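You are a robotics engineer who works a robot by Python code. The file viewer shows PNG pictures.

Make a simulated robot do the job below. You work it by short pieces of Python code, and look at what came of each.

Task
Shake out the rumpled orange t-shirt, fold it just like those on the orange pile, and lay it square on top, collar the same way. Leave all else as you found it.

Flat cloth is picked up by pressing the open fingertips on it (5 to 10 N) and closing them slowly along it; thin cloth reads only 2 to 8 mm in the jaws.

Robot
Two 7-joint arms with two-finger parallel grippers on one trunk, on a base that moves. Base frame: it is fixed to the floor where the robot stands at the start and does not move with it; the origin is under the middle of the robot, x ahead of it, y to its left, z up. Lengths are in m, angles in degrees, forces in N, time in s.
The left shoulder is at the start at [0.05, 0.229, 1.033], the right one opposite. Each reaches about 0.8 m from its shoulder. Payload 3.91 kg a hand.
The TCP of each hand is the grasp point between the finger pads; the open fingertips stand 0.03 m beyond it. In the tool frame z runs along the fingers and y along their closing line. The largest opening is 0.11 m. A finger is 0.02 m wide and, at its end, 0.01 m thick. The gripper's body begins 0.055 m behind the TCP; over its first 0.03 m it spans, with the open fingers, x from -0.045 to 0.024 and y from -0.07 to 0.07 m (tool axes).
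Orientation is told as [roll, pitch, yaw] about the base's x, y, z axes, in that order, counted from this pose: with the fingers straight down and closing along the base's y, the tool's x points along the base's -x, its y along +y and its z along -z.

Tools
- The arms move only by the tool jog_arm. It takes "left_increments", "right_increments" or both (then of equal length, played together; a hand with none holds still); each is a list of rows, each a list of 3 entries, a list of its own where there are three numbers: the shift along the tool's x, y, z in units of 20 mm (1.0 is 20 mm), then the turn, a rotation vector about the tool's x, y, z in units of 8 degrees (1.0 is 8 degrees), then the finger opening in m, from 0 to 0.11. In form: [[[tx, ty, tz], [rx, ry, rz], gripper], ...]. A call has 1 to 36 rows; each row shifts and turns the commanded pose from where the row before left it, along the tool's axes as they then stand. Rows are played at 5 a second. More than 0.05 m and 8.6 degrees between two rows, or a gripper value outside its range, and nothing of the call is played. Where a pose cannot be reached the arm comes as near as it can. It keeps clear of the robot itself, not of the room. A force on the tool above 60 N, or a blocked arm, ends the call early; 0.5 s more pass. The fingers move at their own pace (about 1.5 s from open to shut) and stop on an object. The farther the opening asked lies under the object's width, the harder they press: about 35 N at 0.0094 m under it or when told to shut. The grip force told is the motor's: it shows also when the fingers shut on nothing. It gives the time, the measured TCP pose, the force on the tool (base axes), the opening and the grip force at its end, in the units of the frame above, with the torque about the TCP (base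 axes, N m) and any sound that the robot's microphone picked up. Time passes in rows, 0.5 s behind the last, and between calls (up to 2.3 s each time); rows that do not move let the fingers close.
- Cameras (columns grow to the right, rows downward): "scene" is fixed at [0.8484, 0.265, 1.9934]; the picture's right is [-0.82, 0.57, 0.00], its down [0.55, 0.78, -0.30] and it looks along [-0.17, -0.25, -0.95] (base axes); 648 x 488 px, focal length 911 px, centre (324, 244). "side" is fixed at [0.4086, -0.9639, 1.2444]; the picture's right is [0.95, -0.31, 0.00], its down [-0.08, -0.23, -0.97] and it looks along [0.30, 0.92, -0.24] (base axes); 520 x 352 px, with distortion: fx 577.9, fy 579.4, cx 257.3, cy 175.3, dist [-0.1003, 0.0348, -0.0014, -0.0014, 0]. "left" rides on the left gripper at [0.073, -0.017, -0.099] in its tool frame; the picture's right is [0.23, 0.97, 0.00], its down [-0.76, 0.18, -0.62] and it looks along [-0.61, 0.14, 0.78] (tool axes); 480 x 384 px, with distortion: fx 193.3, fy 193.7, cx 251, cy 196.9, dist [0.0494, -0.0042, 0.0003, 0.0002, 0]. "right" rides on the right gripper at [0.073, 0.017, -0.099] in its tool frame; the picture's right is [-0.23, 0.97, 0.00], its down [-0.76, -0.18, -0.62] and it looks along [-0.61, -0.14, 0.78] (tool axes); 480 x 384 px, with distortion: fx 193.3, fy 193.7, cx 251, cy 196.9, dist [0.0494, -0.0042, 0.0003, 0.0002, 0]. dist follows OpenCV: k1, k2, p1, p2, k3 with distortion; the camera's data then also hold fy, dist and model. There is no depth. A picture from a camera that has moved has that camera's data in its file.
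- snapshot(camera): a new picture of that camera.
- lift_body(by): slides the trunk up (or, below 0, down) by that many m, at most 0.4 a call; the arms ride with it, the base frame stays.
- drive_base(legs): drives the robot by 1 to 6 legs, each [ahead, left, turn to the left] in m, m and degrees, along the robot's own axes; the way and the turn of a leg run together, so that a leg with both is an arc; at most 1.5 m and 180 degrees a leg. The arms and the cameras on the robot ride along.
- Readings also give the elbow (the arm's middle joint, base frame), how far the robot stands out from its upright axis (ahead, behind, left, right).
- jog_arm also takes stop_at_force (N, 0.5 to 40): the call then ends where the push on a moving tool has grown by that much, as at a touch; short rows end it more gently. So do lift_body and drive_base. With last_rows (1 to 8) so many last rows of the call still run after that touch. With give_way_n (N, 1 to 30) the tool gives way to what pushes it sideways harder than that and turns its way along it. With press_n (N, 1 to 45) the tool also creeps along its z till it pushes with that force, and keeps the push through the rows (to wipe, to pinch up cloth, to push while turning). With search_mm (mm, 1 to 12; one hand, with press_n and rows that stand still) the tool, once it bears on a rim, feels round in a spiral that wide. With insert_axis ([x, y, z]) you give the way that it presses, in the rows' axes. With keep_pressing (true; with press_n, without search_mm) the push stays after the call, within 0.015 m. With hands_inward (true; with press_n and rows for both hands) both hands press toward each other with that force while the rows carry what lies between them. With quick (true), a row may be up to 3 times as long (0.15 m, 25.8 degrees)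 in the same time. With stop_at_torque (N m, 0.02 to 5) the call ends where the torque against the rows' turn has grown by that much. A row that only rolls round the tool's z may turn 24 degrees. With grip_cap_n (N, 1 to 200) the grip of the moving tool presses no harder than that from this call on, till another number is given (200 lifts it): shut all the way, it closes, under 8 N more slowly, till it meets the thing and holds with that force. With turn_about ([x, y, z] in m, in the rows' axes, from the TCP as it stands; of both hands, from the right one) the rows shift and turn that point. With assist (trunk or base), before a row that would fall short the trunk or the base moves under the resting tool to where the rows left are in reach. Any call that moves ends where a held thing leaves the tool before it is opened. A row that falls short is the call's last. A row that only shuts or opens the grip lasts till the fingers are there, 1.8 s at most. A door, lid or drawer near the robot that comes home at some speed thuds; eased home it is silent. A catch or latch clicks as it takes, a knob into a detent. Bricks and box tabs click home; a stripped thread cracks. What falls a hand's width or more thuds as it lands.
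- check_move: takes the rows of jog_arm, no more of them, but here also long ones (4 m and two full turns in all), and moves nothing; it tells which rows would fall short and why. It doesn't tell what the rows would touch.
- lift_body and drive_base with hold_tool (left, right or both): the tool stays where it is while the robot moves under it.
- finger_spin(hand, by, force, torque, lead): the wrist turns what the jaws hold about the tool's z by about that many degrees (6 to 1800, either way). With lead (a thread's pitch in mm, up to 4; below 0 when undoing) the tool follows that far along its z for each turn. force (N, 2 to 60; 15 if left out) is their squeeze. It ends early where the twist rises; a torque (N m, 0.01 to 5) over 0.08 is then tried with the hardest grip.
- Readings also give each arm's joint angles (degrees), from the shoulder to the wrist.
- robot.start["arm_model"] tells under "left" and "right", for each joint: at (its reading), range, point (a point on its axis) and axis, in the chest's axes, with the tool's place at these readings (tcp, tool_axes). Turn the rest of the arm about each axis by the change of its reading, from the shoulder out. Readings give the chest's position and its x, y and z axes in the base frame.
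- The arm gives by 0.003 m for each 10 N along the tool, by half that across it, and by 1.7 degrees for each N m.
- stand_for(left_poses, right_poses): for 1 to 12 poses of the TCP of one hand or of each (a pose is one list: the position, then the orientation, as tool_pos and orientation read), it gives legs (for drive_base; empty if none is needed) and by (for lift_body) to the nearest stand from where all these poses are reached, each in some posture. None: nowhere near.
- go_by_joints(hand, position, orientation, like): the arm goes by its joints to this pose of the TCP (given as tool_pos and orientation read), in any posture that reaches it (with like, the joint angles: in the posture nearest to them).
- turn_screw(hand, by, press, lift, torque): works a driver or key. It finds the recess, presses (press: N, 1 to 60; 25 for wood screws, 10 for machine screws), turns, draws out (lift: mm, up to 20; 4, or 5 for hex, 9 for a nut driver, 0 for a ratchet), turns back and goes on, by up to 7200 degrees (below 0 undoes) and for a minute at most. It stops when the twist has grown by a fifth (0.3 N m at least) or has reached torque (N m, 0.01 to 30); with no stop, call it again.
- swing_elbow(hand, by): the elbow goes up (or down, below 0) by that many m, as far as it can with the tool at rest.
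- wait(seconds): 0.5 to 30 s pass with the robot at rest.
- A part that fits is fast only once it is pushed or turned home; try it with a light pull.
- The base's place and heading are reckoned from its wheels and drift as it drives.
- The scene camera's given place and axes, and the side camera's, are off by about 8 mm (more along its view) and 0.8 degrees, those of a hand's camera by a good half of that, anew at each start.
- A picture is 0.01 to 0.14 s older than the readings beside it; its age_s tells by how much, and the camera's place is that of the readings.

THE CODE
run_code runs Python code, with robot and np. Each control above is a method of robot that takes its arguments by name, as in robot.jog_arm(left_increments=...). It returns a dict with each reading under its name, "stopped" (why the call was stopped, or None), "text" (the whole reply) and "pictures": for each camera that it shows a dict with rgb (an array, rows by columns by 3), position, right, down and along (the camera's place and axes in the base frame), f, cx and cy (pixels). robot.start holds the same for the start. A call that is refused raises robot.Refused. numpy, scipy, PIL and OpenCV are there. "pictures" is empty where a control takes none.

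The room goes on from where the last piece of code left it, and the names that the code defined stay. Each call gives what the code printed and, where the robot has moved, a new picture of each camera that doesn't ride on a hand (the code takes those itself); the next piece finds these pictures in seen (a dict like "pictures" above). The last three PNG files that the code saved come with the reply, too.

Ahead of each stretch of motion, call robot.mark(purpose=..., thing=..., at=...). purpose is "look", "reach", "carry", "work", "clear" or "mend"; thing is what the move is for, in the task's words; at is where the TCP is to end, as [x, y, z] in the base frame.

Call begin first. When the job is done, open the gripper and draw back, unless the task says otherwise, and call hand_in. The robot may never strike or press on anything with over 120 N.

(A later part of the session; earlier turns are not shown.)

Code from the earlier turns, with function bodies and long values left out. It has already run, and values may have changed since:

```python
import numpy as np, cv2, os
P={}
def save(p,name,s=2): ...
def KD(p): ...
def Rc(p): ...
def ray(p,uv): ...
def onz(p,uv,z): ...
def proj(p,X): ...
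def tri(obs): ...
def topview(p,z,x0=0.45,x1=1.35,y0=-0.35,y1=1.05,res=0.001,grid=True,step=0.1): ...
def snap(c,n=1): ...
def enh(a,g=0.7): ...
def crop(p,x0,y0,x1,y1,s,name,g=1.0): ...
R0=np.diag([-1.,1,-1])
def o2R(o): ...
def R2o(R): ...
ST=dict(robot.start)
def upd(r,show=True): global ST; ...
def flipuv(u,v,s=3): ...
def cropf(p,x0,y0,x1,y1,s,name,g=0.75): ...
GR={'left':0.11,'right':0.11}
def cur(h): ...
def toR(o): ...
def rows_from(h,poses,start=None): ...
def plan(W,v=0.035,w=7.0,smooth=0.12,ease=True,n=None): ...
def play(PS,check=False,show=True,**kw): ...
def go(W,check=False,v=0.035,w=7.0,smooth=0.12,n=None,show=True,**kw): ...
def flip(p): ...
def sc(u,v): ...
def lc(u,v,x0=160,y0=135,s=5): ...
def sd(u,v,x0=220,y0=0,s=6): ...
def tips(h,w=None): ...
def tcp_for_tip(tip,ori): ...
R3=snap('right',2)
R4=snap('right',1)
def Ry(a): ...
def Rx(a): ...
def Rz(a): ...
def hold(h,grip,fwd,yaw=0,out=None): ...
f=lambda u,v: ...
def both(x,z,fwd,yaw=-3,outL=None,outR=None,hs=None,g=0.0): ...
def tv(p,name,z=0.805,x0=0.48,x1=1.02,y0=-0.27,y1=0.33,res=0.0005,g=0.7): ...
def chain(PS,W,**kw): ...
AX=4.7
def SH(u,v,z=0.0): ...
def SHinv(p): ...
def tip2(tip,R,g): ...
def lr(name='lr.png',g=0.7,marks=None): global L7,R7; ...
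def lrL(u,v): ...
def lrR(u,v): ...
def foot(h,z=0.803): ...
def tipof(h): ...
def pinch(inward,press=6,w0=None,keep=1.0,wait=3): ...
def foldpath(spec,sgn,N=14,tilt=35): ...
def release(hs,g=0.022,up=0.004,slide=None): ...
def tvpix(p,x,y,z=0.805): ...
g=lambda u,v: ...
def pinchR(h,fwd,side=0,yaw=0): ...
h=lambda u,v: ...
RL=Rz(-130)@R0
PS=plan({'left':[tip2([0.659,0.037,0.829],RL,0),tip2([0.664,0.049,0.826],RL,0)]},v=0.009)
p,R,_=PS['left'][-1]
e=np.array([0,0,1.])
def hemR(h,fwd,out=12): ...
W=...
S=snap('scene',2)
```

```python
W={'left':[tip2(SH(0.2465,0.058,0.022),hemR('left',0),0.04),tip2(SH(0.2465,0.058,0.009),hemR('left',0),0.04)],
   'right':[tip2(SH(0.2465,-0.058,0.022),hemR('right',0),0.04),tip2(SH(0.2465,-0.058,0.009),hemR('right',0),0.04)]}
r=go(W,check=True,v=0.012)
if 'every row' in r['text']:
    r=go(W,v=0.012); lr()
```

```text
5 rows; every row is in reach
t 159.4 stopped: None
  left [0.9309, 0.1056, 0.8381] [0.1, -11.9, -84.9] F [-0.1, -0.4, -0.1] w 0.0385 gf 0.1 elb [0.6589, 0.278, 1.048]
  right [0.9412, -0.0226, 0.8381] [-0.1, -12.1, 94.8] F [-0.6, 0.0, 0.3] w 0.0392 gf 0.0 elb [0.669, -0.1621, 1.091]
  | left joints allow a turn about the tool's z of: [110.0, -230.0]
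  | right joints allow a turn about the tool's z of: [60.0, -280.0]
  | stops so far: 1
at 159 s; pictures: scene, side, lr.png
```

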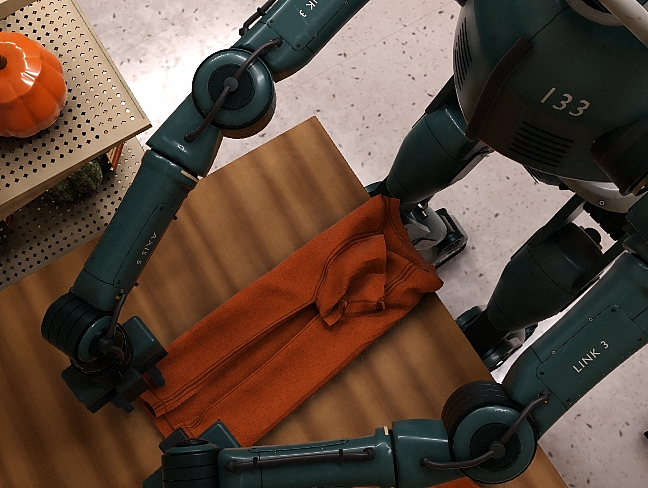

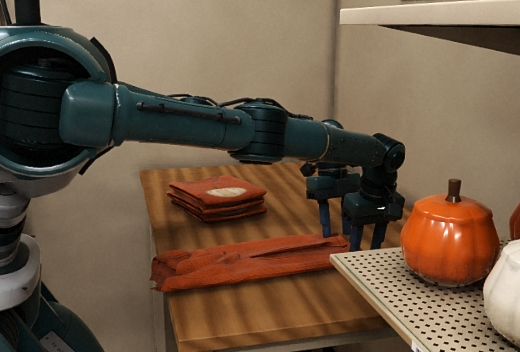

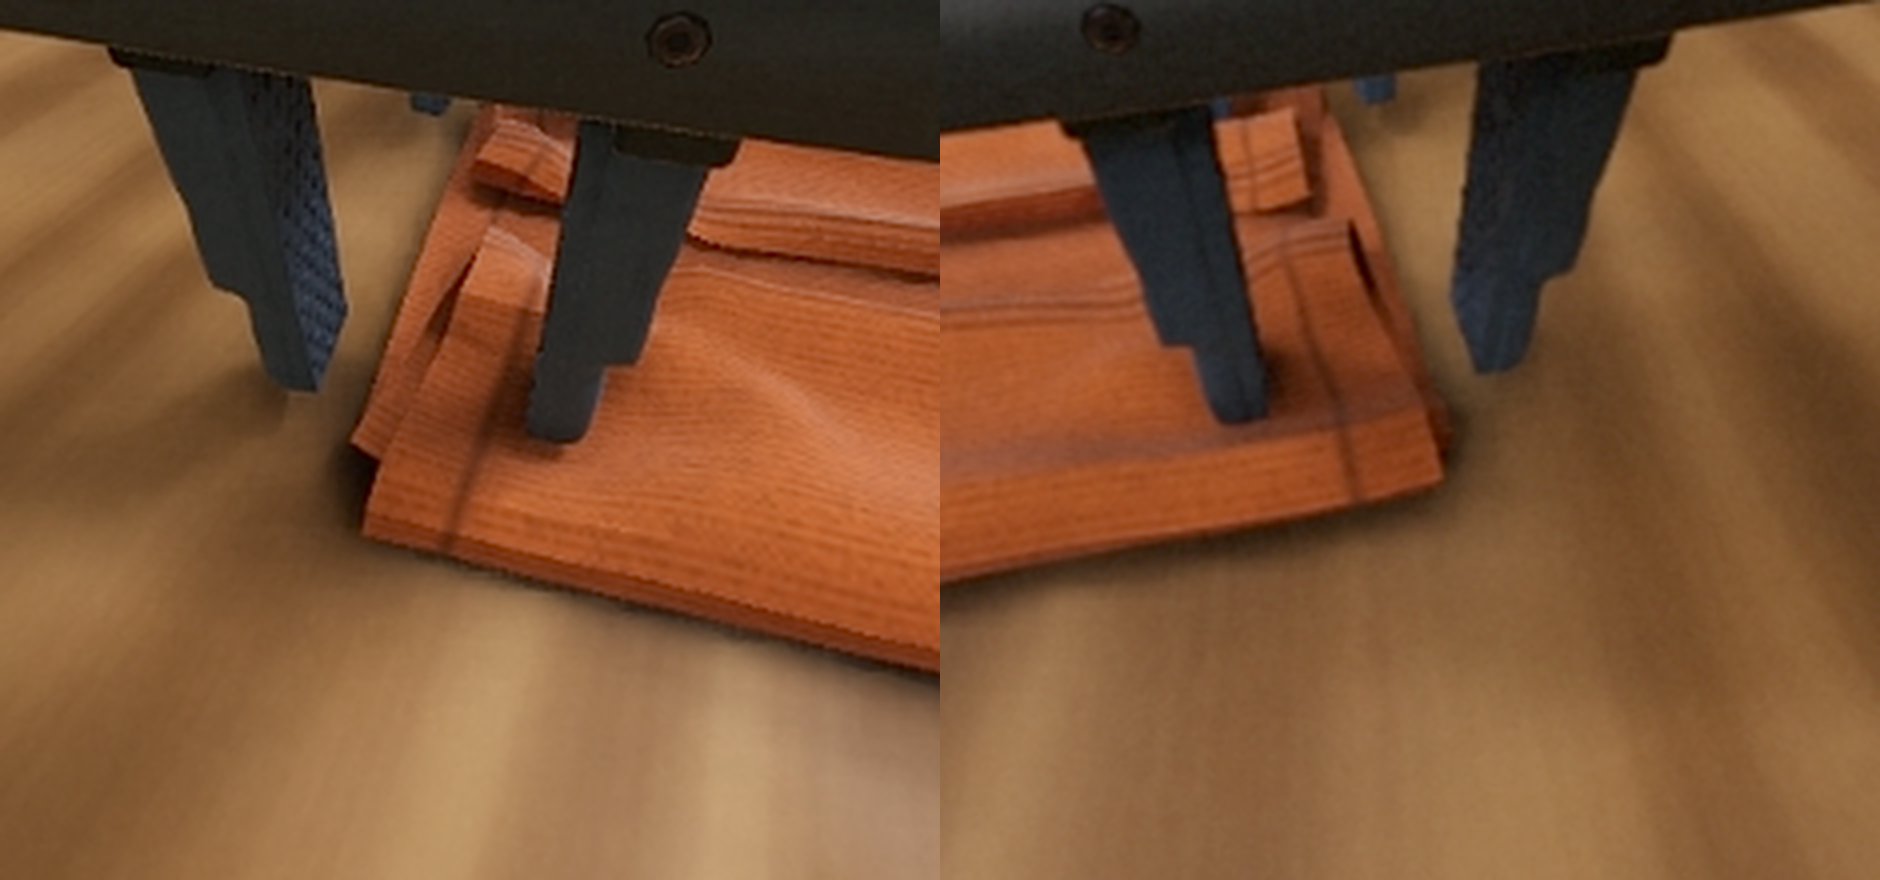

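```python
robot.mark(purpose='work',thing="t-shirt's hem: fold it up to the collar",at=[0.53,0.07,0.86])
r=pinch({'left':[-1,0,0],'right':[-1,0,0]},press=8,wait=4)
print(SHinv(tipof('left')),SHinv(tipof('right')))
lr()
```

```text
t 161.7 stopped: None
  left [0.9143, 0.1007, 0.8326] [0.6, -12.3, -85.2] F [2.3, 0.0, 8.5] w 0.0052 gf 5.2 elb [0.6521, 0.2949, 1.037]
  right [0.9244, -0.0214, 0.8338] [-0.5, -12.2, 94.4] F [1.1, 0.0, 8.2] w 0.0044 gf 4.5 elb [0.6739, -0.204, 1.099]
  | left joints allow a turn about the tool's z of: [120.0, -230.0]
  | right joints allow a turn about the tool's z of: [60.0, -280.0]
  | stops so far: 1
[0.2304 0.0542 0.0033] [ 0.2304 -0.0556  0.0045]
at 162 s; pictures: scene, side, lr.png
```

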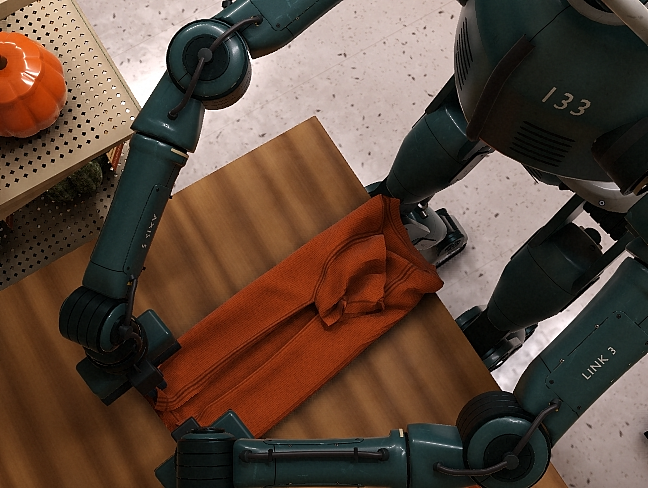

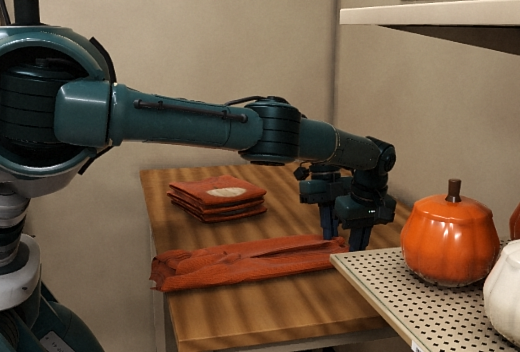

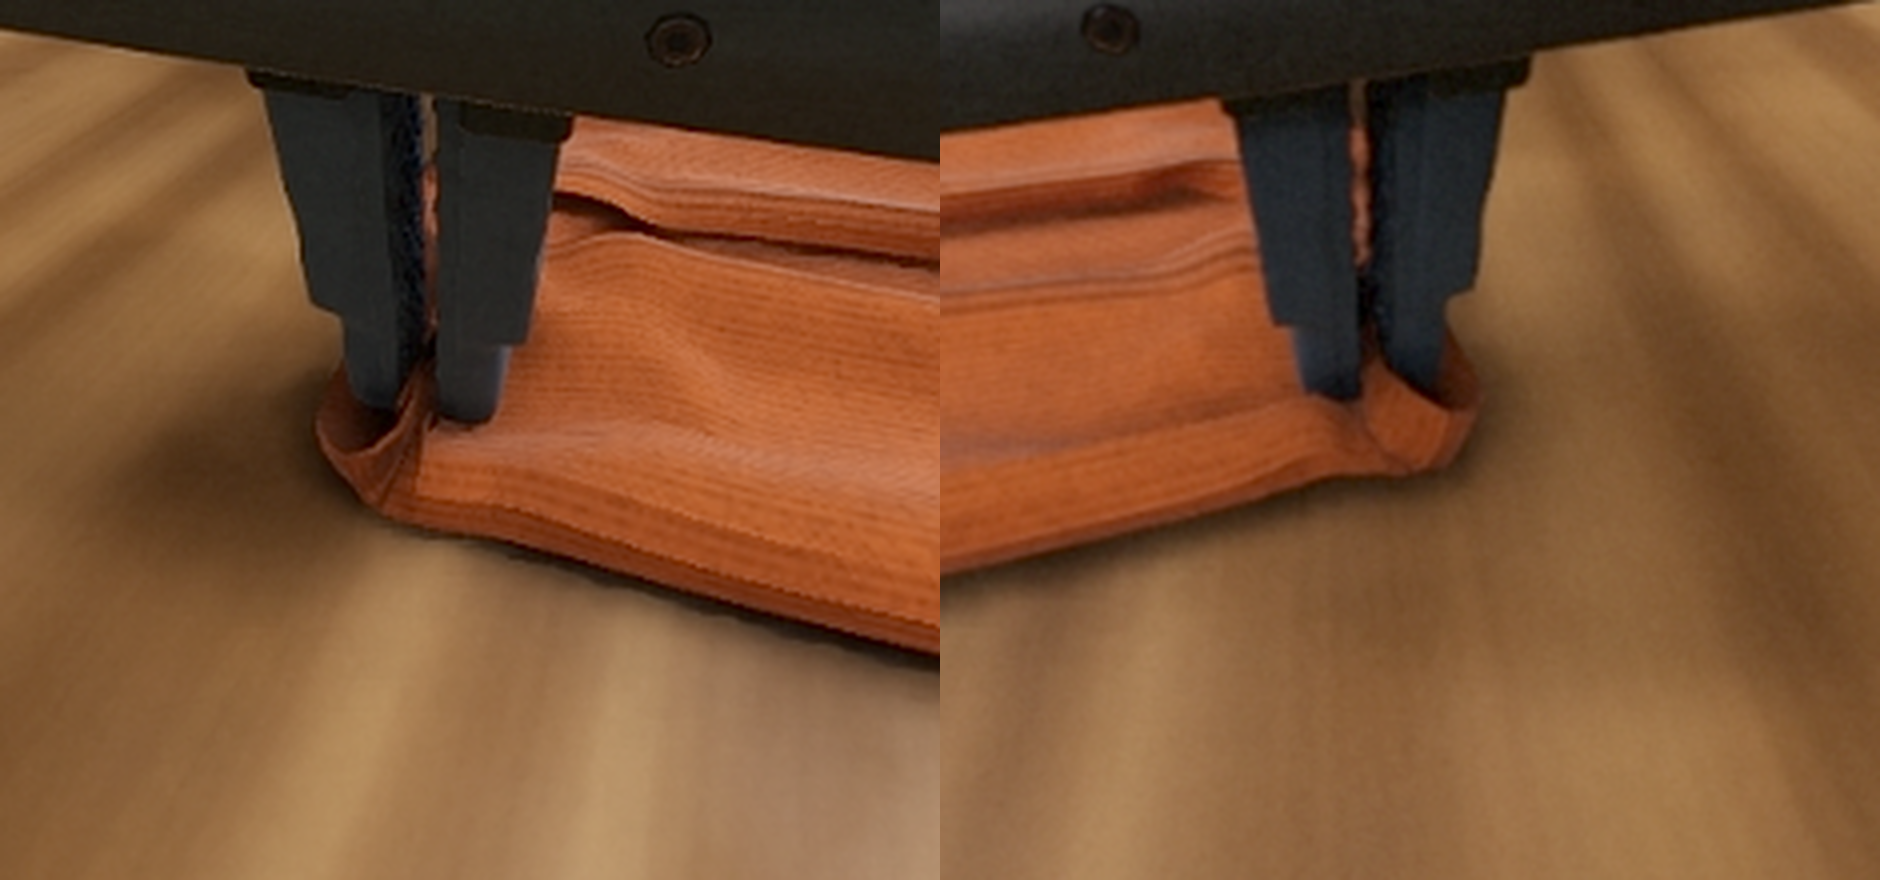

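```python
def hempose(u,z,fwd,dv=0.0,g=0.0):
    return {'left':tip2(SH(u,0.0555+dv,z),hemR('left',fwd),g),'right':tip2(SH(u,-0.0565+dv,z),hemR('right',fwd),g)}
def hemrows(L): return {h:[hempose(*x)[h] for x in L] for h in('left','right')}
ths=np.radians([4,11,20,29,38,47,56,63,69,72])
PS=hemrows([(0.044+0.186*np.cos(t),0.004+0.15*np.sin(t),0,0.002*t) for t in ths])
r=play(PS,check=True)
if 'every row' in r['text']:
    r=play(PS); lr(); crop(snap('side',1),135,150,365,335,6,'c.png',0.65)
```

```text
10 rows; every row is in reach
t 165.7 stopped: None
  left [0.7854, 0.094, 0.9719] [-0.5, -11.7, -84.9] F [0.4, -1.0, 0.0] w 0.0033 gf 34.2 elb [0.6352, 0.3751, 1.0622]
  right [0.796, -0.0312, 0.9715] [0.6, -11.9, 94.8] F [-0.5, 0.5, 0.0] w 0.003 gf 34.4 elb [0.6529, -0.327, 1.2031]
  | left joints allow a turn about the tool's z of: [150.0, -200.0]
  | right joints allow a turn about the tool's z of: [50.0, -320.0]
  | stops so far: 1
at 167 s; pictures: scene, side, lr.png, c.png
```

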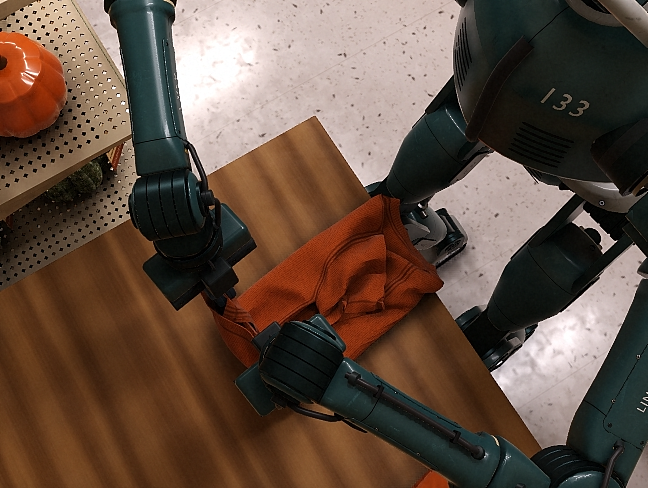

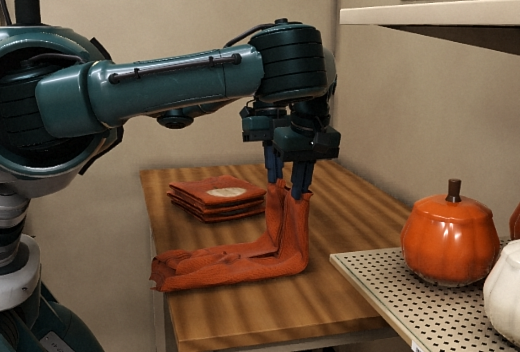

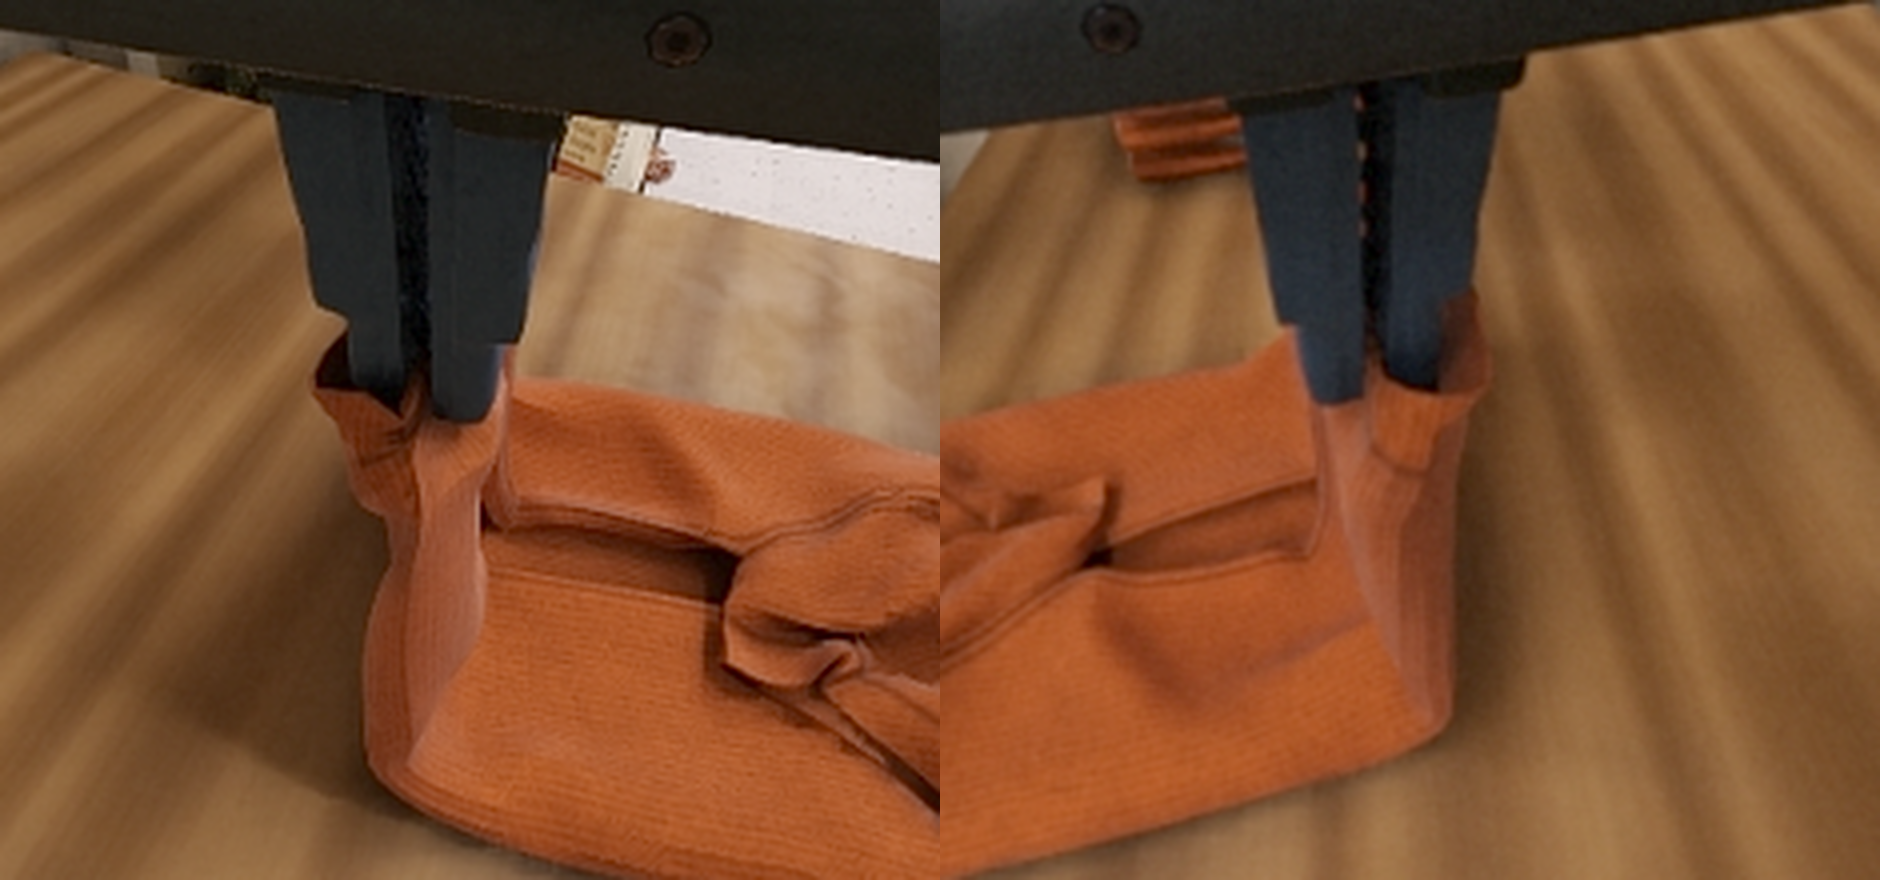

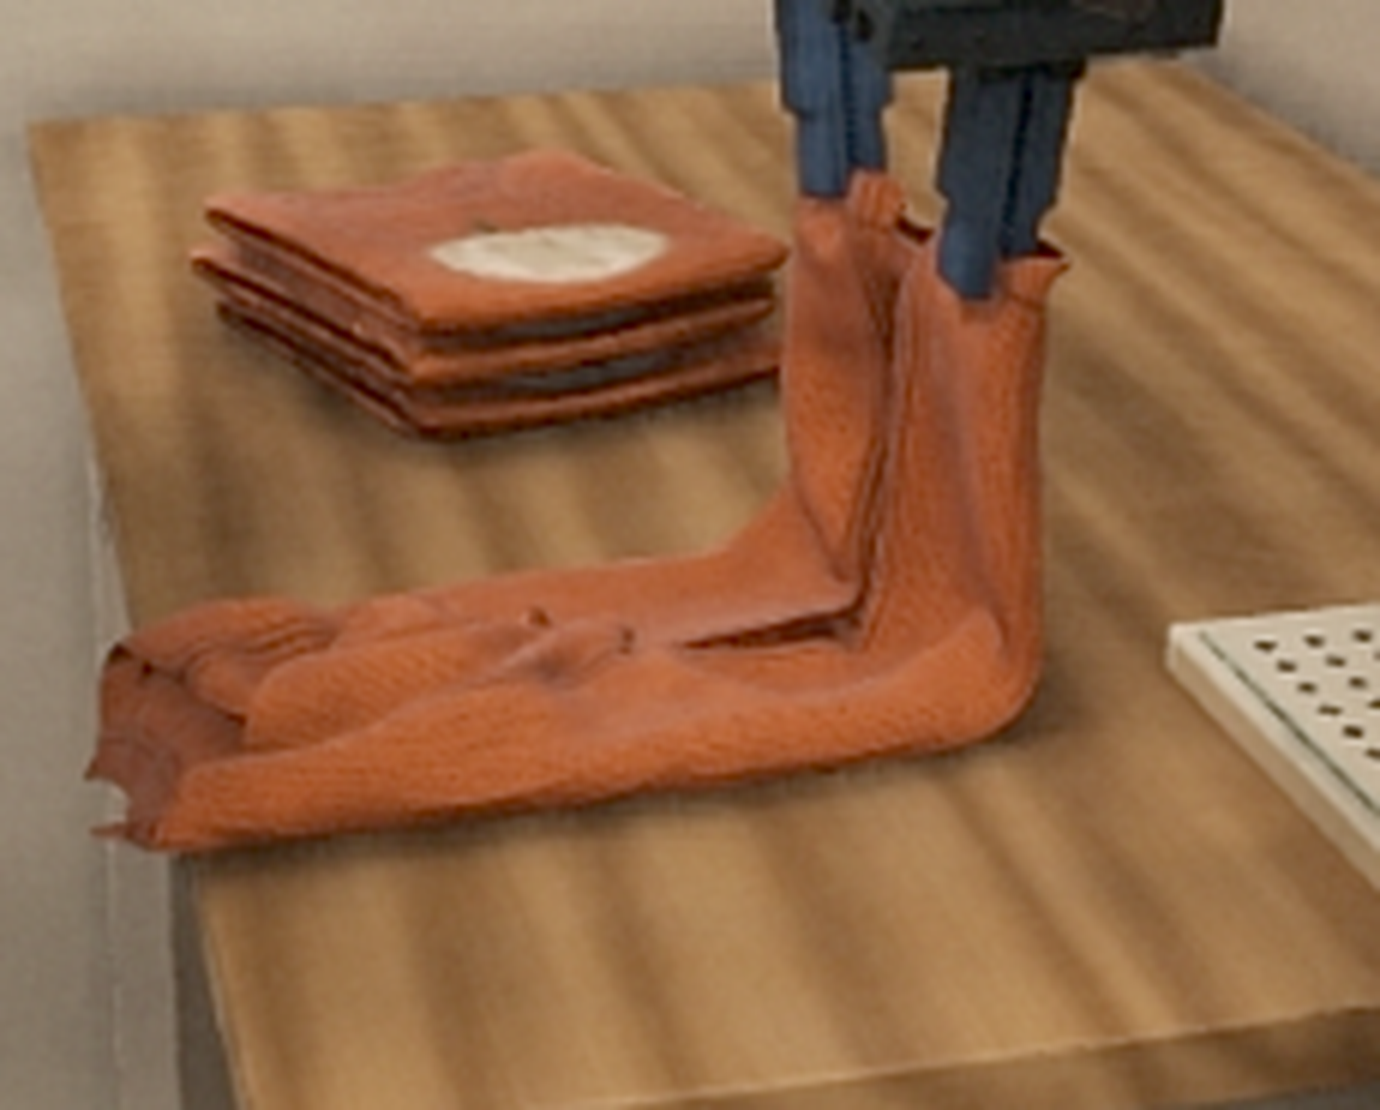

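```python
r=upd(robot.drive_base(legs=[[-0.135,0,0]])); print(ST['robot x, y, heading'],SHinv(tipof('left')),SHinv(tipof('right')))
W={h:[hempose(*x)[h] for x in[(-0.075,0.118,14,0.007),(-0.115,0.075,28,0.006),(-0.134,0.04,36,0.006)]] for h in('left','right')}
PS=plan(W,v=0.018)
r=play(PS,check=True)
if 'every row' in r['text']:
    r=play(PS); S=snap('scene'); tv(S,'a.png',z=0.82,x1=0.85,y0=-0.2,y1=0.25,x0=0.45,res=0.0004); lr(); crop(snap('side',1),115,200,315,335,7,'c.png',0.65)
```

```text
t 171.4 stopped: None
  left [0.647, 0.0926, 0.9717] [-0.4, -11.7, -85.0] F [0.2, -0.9, -0.6] w 0.0033 gf 35.4 elb [0.497, 0.374, 1.062]
  right [0.6576, -0.0318, 0.9714] [0.6, -11.9, 94.8] F [-0.5, 0.2, -0.1] w 0.003 gf 34.4 elb [0.514, -0.328, 1.203]
  | stops so far: 1
[0.1738, 0.0168, -0.2] [-0.0372  0.0683  0.1423] [-0.037  -0.0443  0.142 ]
11 rows; every row is in reach
t 174.6 stopped: None
  left [0.5329, 0.0765, 0.8638] [36.3, -9.8, -92.6] F [0.1, -1.4, 0.0] w 0.0033 gf 34.6 elb [0.4358, 0.4069, 0.9871]
  right [0.5427, -0.0472, 0.8642] [-36.5, -9.4, 101.8] F [0.3, 1.4, 0.1] w 0.003 gf 34.3 elb [0.4188, -0.3929, 0.982]
  | left joints allow a turn about the tool's z of: [240.0, -180.0]
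  | right joints allow a turn about the tool's z of: [10.0, -360.0]
  | stops so far: 1
at 175 s; pictures: scene, side, a.png, lr.png, c.png
```

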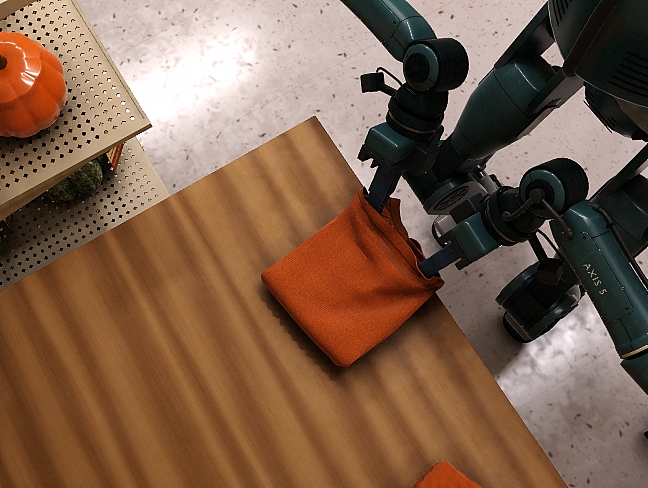

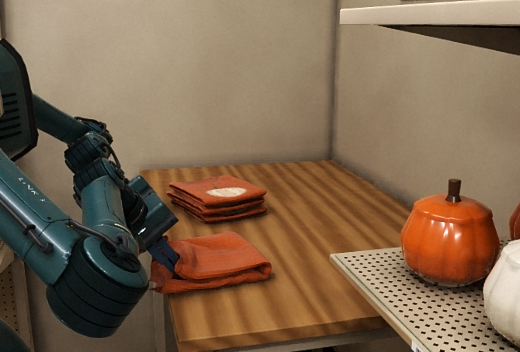

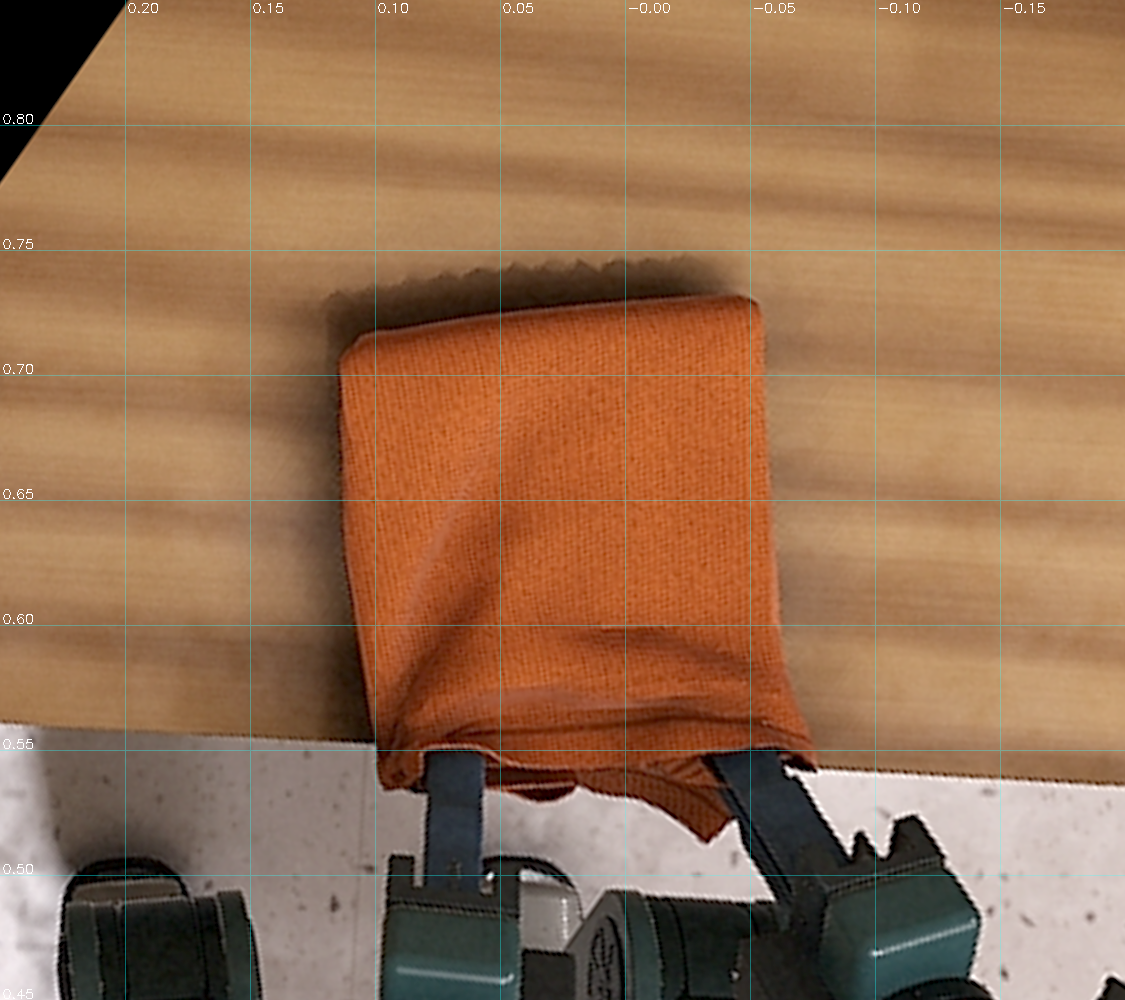

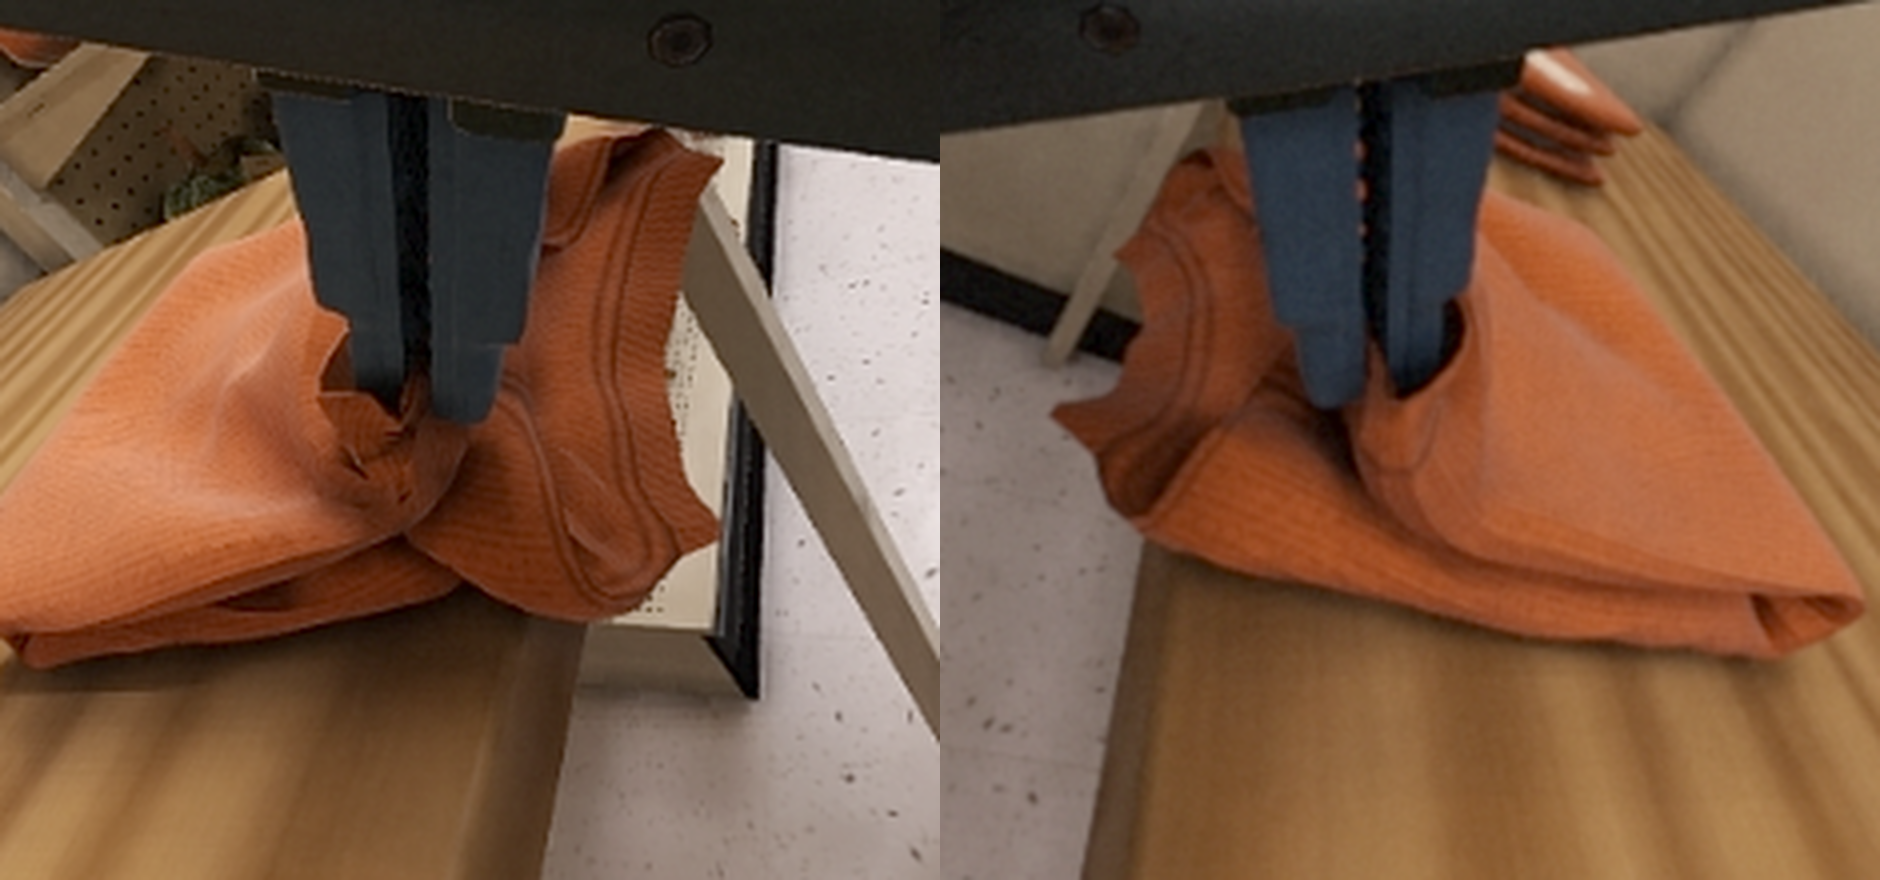

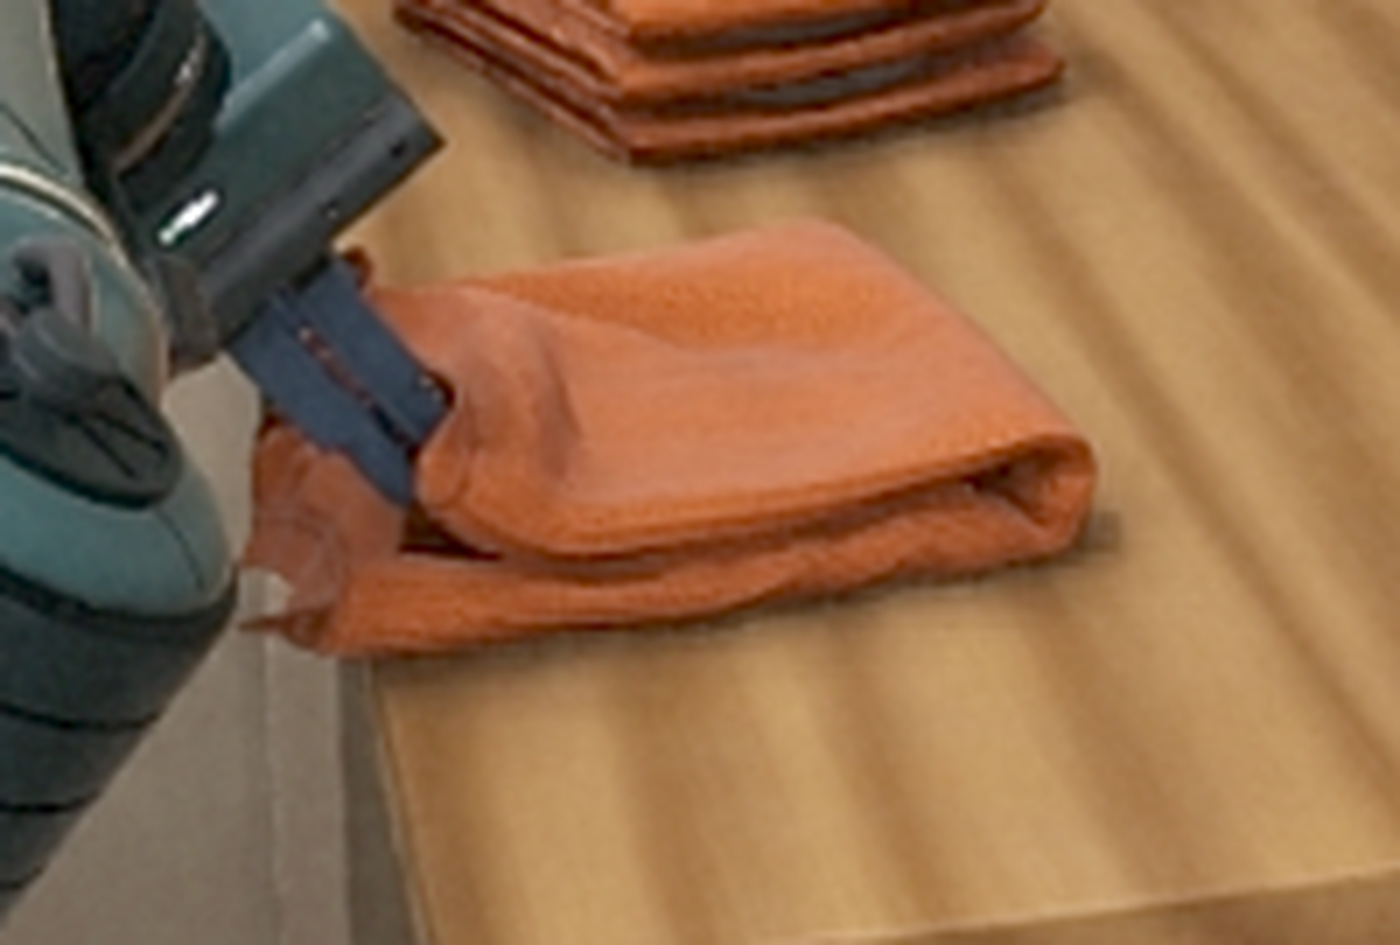

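```python
print('bracket corner',tri([(R3,flipuv(1168,388)),(R4,flipuv(1197,478))]))
print('post foot',onz(R3,flipuv(990,450),0.0),onz(R3,flipuv(945,392),0.1))
o,d=ray(P['side'],(12,250)); print([(o+d*(y-o[1])/d[1]).round(3) for y in(0.5,0.7,0.9)])
o,d=ray(P['side'],(22,260)); print([(o+d*(y-o[1])/d[1]).round(3) for y in(0.5,0.7,0.9)])
print('wall foot',onz(P['left'],(845/2,43/2),0.0),onz(P['left'],(668/2,350/2),0.0),onz(P['left'],(760/2,0),0.0))
save(enh(R3['rgb'],0.7),'a.png',3); R9=snap('right'); save(enh(R9['rgb'],0.7),'b.png',3)
crop(P['side'],0,0,140,352,3,'c.png',0.6)
```

```text
bracket corner (array([0.1859, 0.5389, 0.6124]), [0.0001, 0.0001])
post foot [0.1841 1.0121 0.    ] [0.2502 0.6945 0.1   ]
[array([0.234, 0.5  , 0.714]), array([0.211, 0.7  , 0.641]), array([0.187, 0.9  , 0.569])]
[array([0.255, 0.5  , 0.685]), array([0.235, 0.7  , 0.608]), array([0.214, 0.9  , 0.532])]
wall foot [0.2003 0.8885 0.    ] [0.9334 0.9129 0.    ] [0.1833 0.6841 0.    ]
at 175 s; pictures: a.png, b.png, c.png
```

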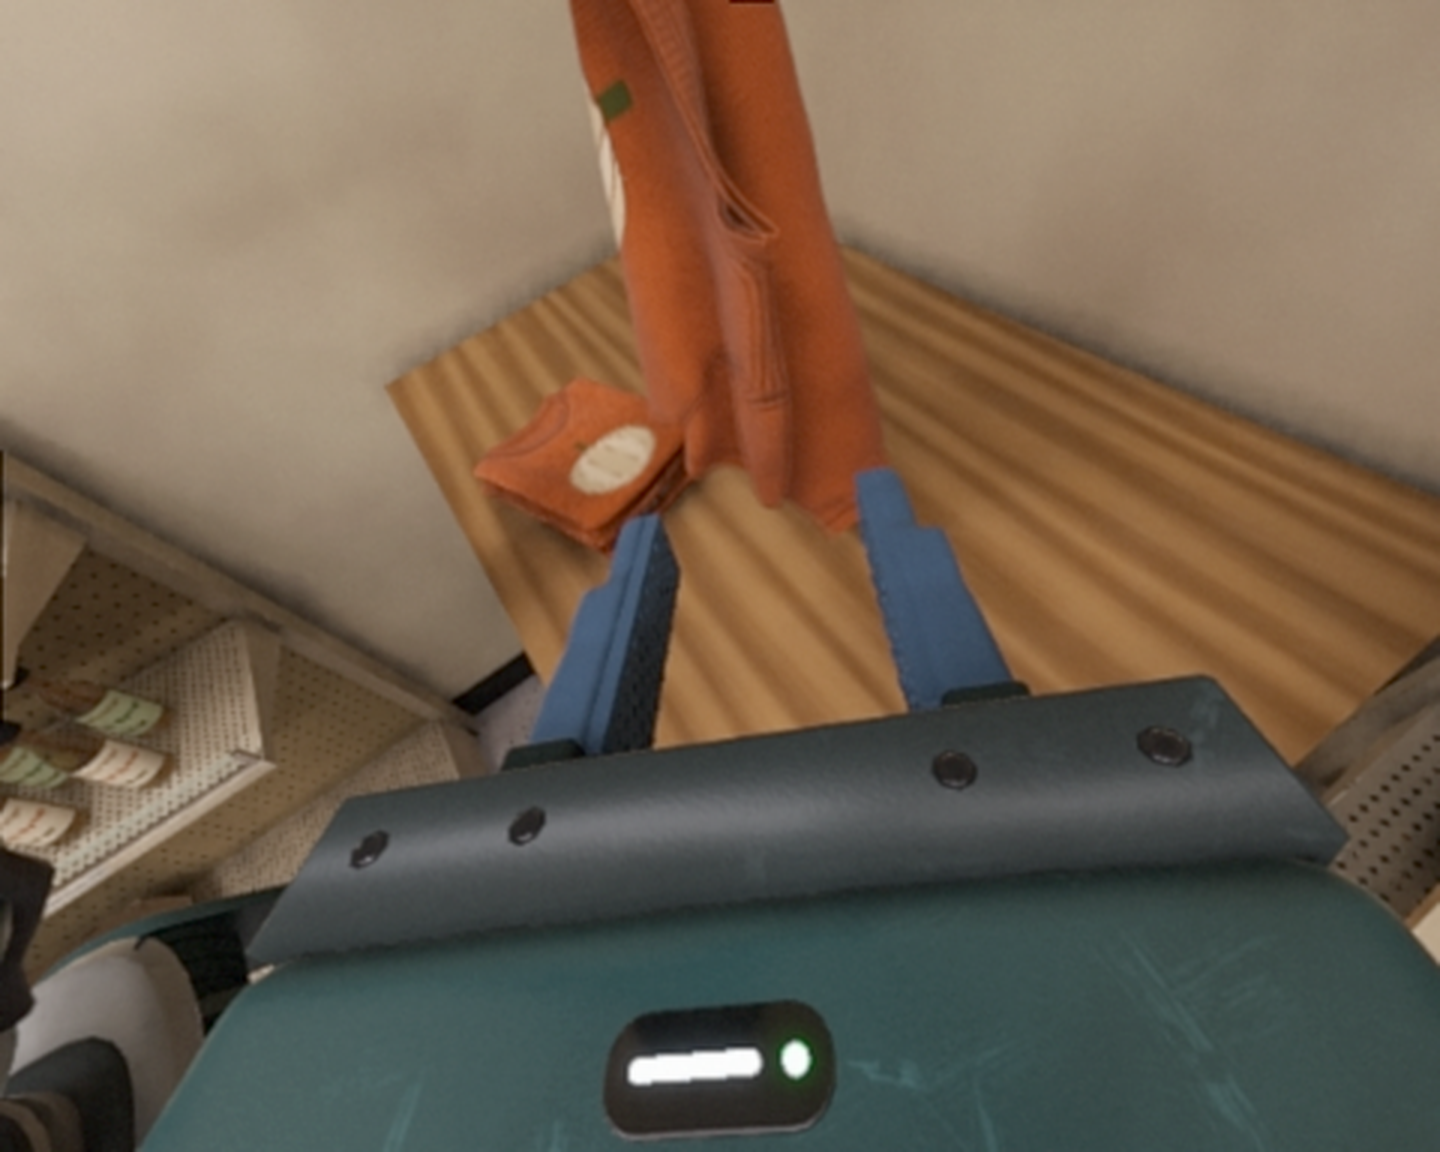

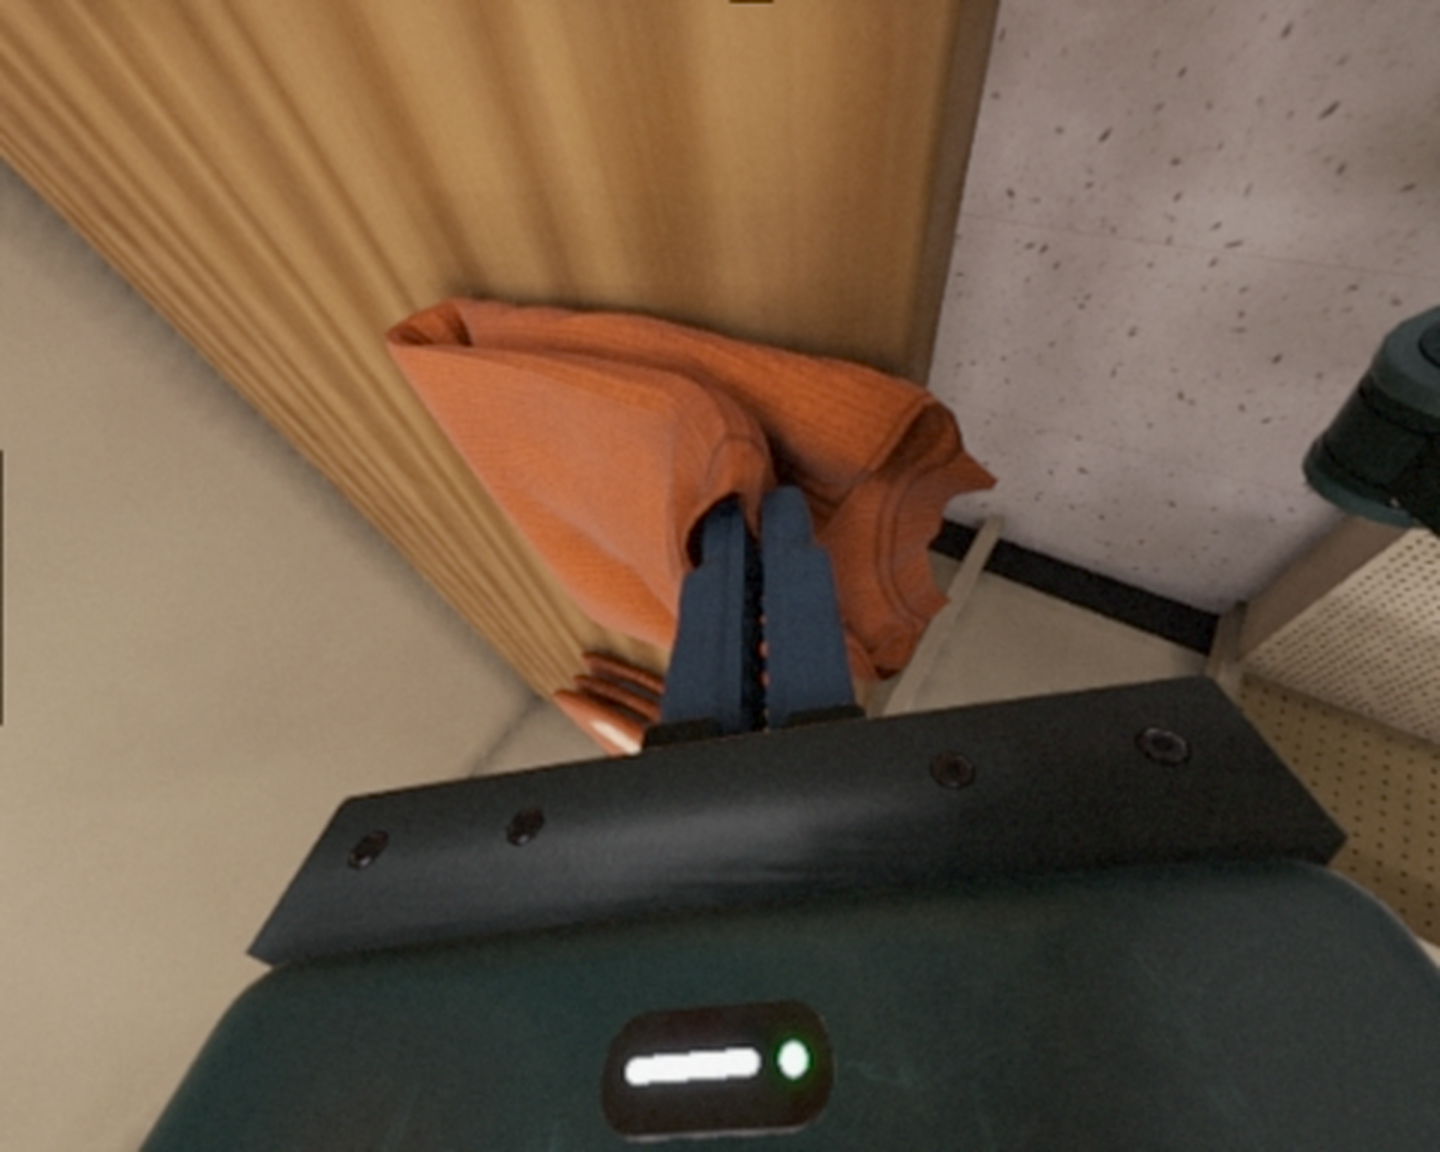

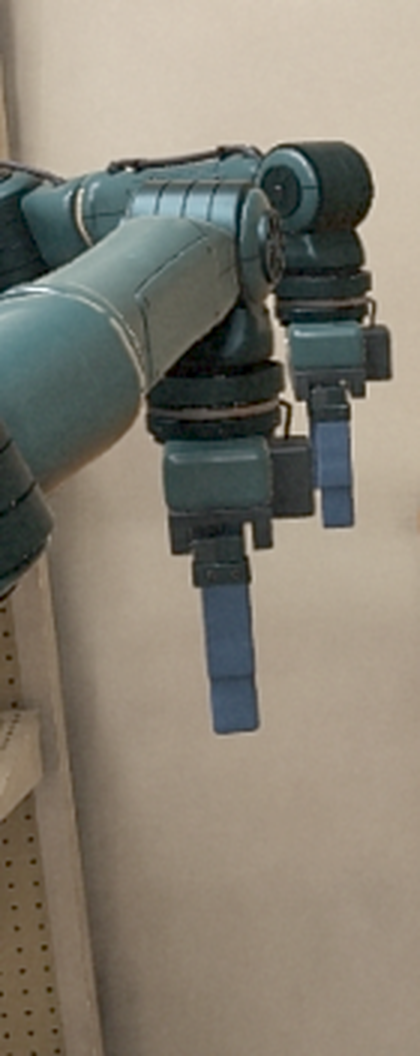

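```python
L=[(-0.139,0.037,39,0.006,0),(-0.145,0.034,42,0.006,0),(-0.147,0.033,43,0.006,0),(-0.147,0.034,43,0.006,0.016),(-0.148,0.035,44,0.006,0.016),(-0.156,0.04,46,0.006,0.016),(-0.168,0.046,49,0.006,0.016),(-0.182,0.05,52,0.006,0.02),(-0.197,0.05,55,0.006,0.03),(-0.207,0.046,58,0.006,0.04)]
PS=hemrows(L)
r=play(PS,check=True); print(ST['left_joint angles'],ST['right_joint angles'])
```

```text
10 rows; left hand would fall short: row 8, 9, 10 (row 8: the arm would meet the robot's body; short by 0.009 m and 2.0 degrees; no clear posture reaches the last pose from here; it does with the base -0.071 m ahead and 0.071 to the left; it does with the tool turned by [3.0, 30.0, -3.0] degrees about the base axes; with assist the robot looks for a place from which the rows are in reach)
right hand would fall short: row 2, 6, 7, 8, 9, 10 (row 2: joint 5, 7 at its end (1 is at the shoulder); short by 0.008 m and 3.0 degrees; no clear posture reaches the last pose from here; it does with the base -0.071 m ahead and 0.071 to the left; it does with the tool turned by [8.0, 1.0, 13.0] degrees about the base axes; with assist the robot looks for a place from which the rows are in reach)
[51.4, 35.5, -86.9, 134.6, 17.0, -90.0, 3.9] [47.7, 38.7, -80.9, 133.8, -160.4, 82.3, 170.6]
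at 175 s; pictures: scene, side
```

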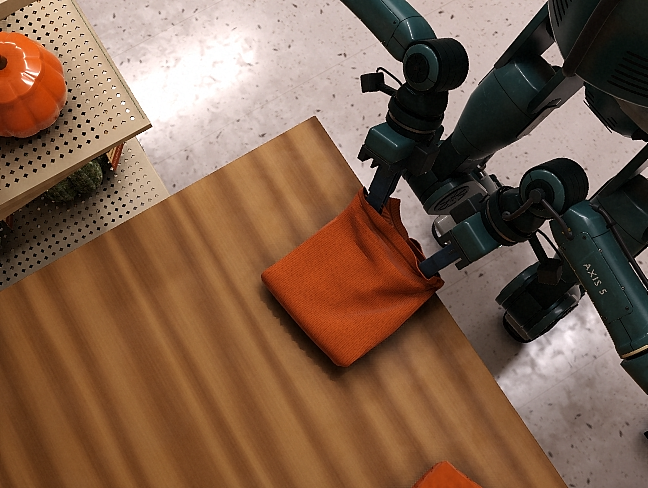

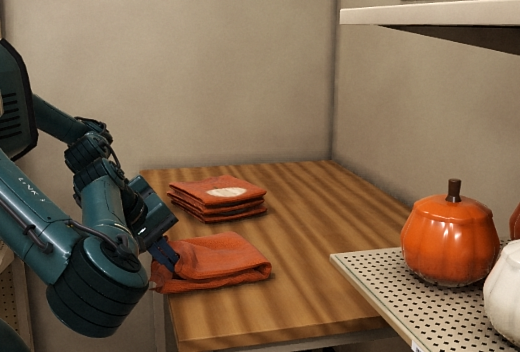

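```python
print(ST.keys() if hasattr(ST,'keys') else ST)
print(GR)
D=snap('side','d_now.png') if False else None
```

```text
dict_keys(['stopped', 'text', 'clock', 'left_tool_pos', 'left_orientation', 'left_wrist_force', 'left_torque', 'left_grip_width', 'left_gripper_force', 'left_joint angles', 'left_elbow', 'right_tool_pos', 'right_orientation', 'right_wrist_force', 'right_torque', 'right_grip_width', 'right_gripper_force', 'right_joint angles', 'right_elbow', 'trunk travel left (down, up)', 'robot x, y, heading', 'stands out', 'chest position', 'chest axes', 'pictures', 'arm_model', "left joints allow a turn about the tool's z of", "right joints allow a turn about the tool's z of", 'a touch in row 9; it went on from row 10', 'left_mean force', 'right_mean force', 'stops so far', 'stopped in leg 1'])
{'left': 0.0, 'right': 0.0}
at 175 s; pictures: none, as the robot has not moved
```

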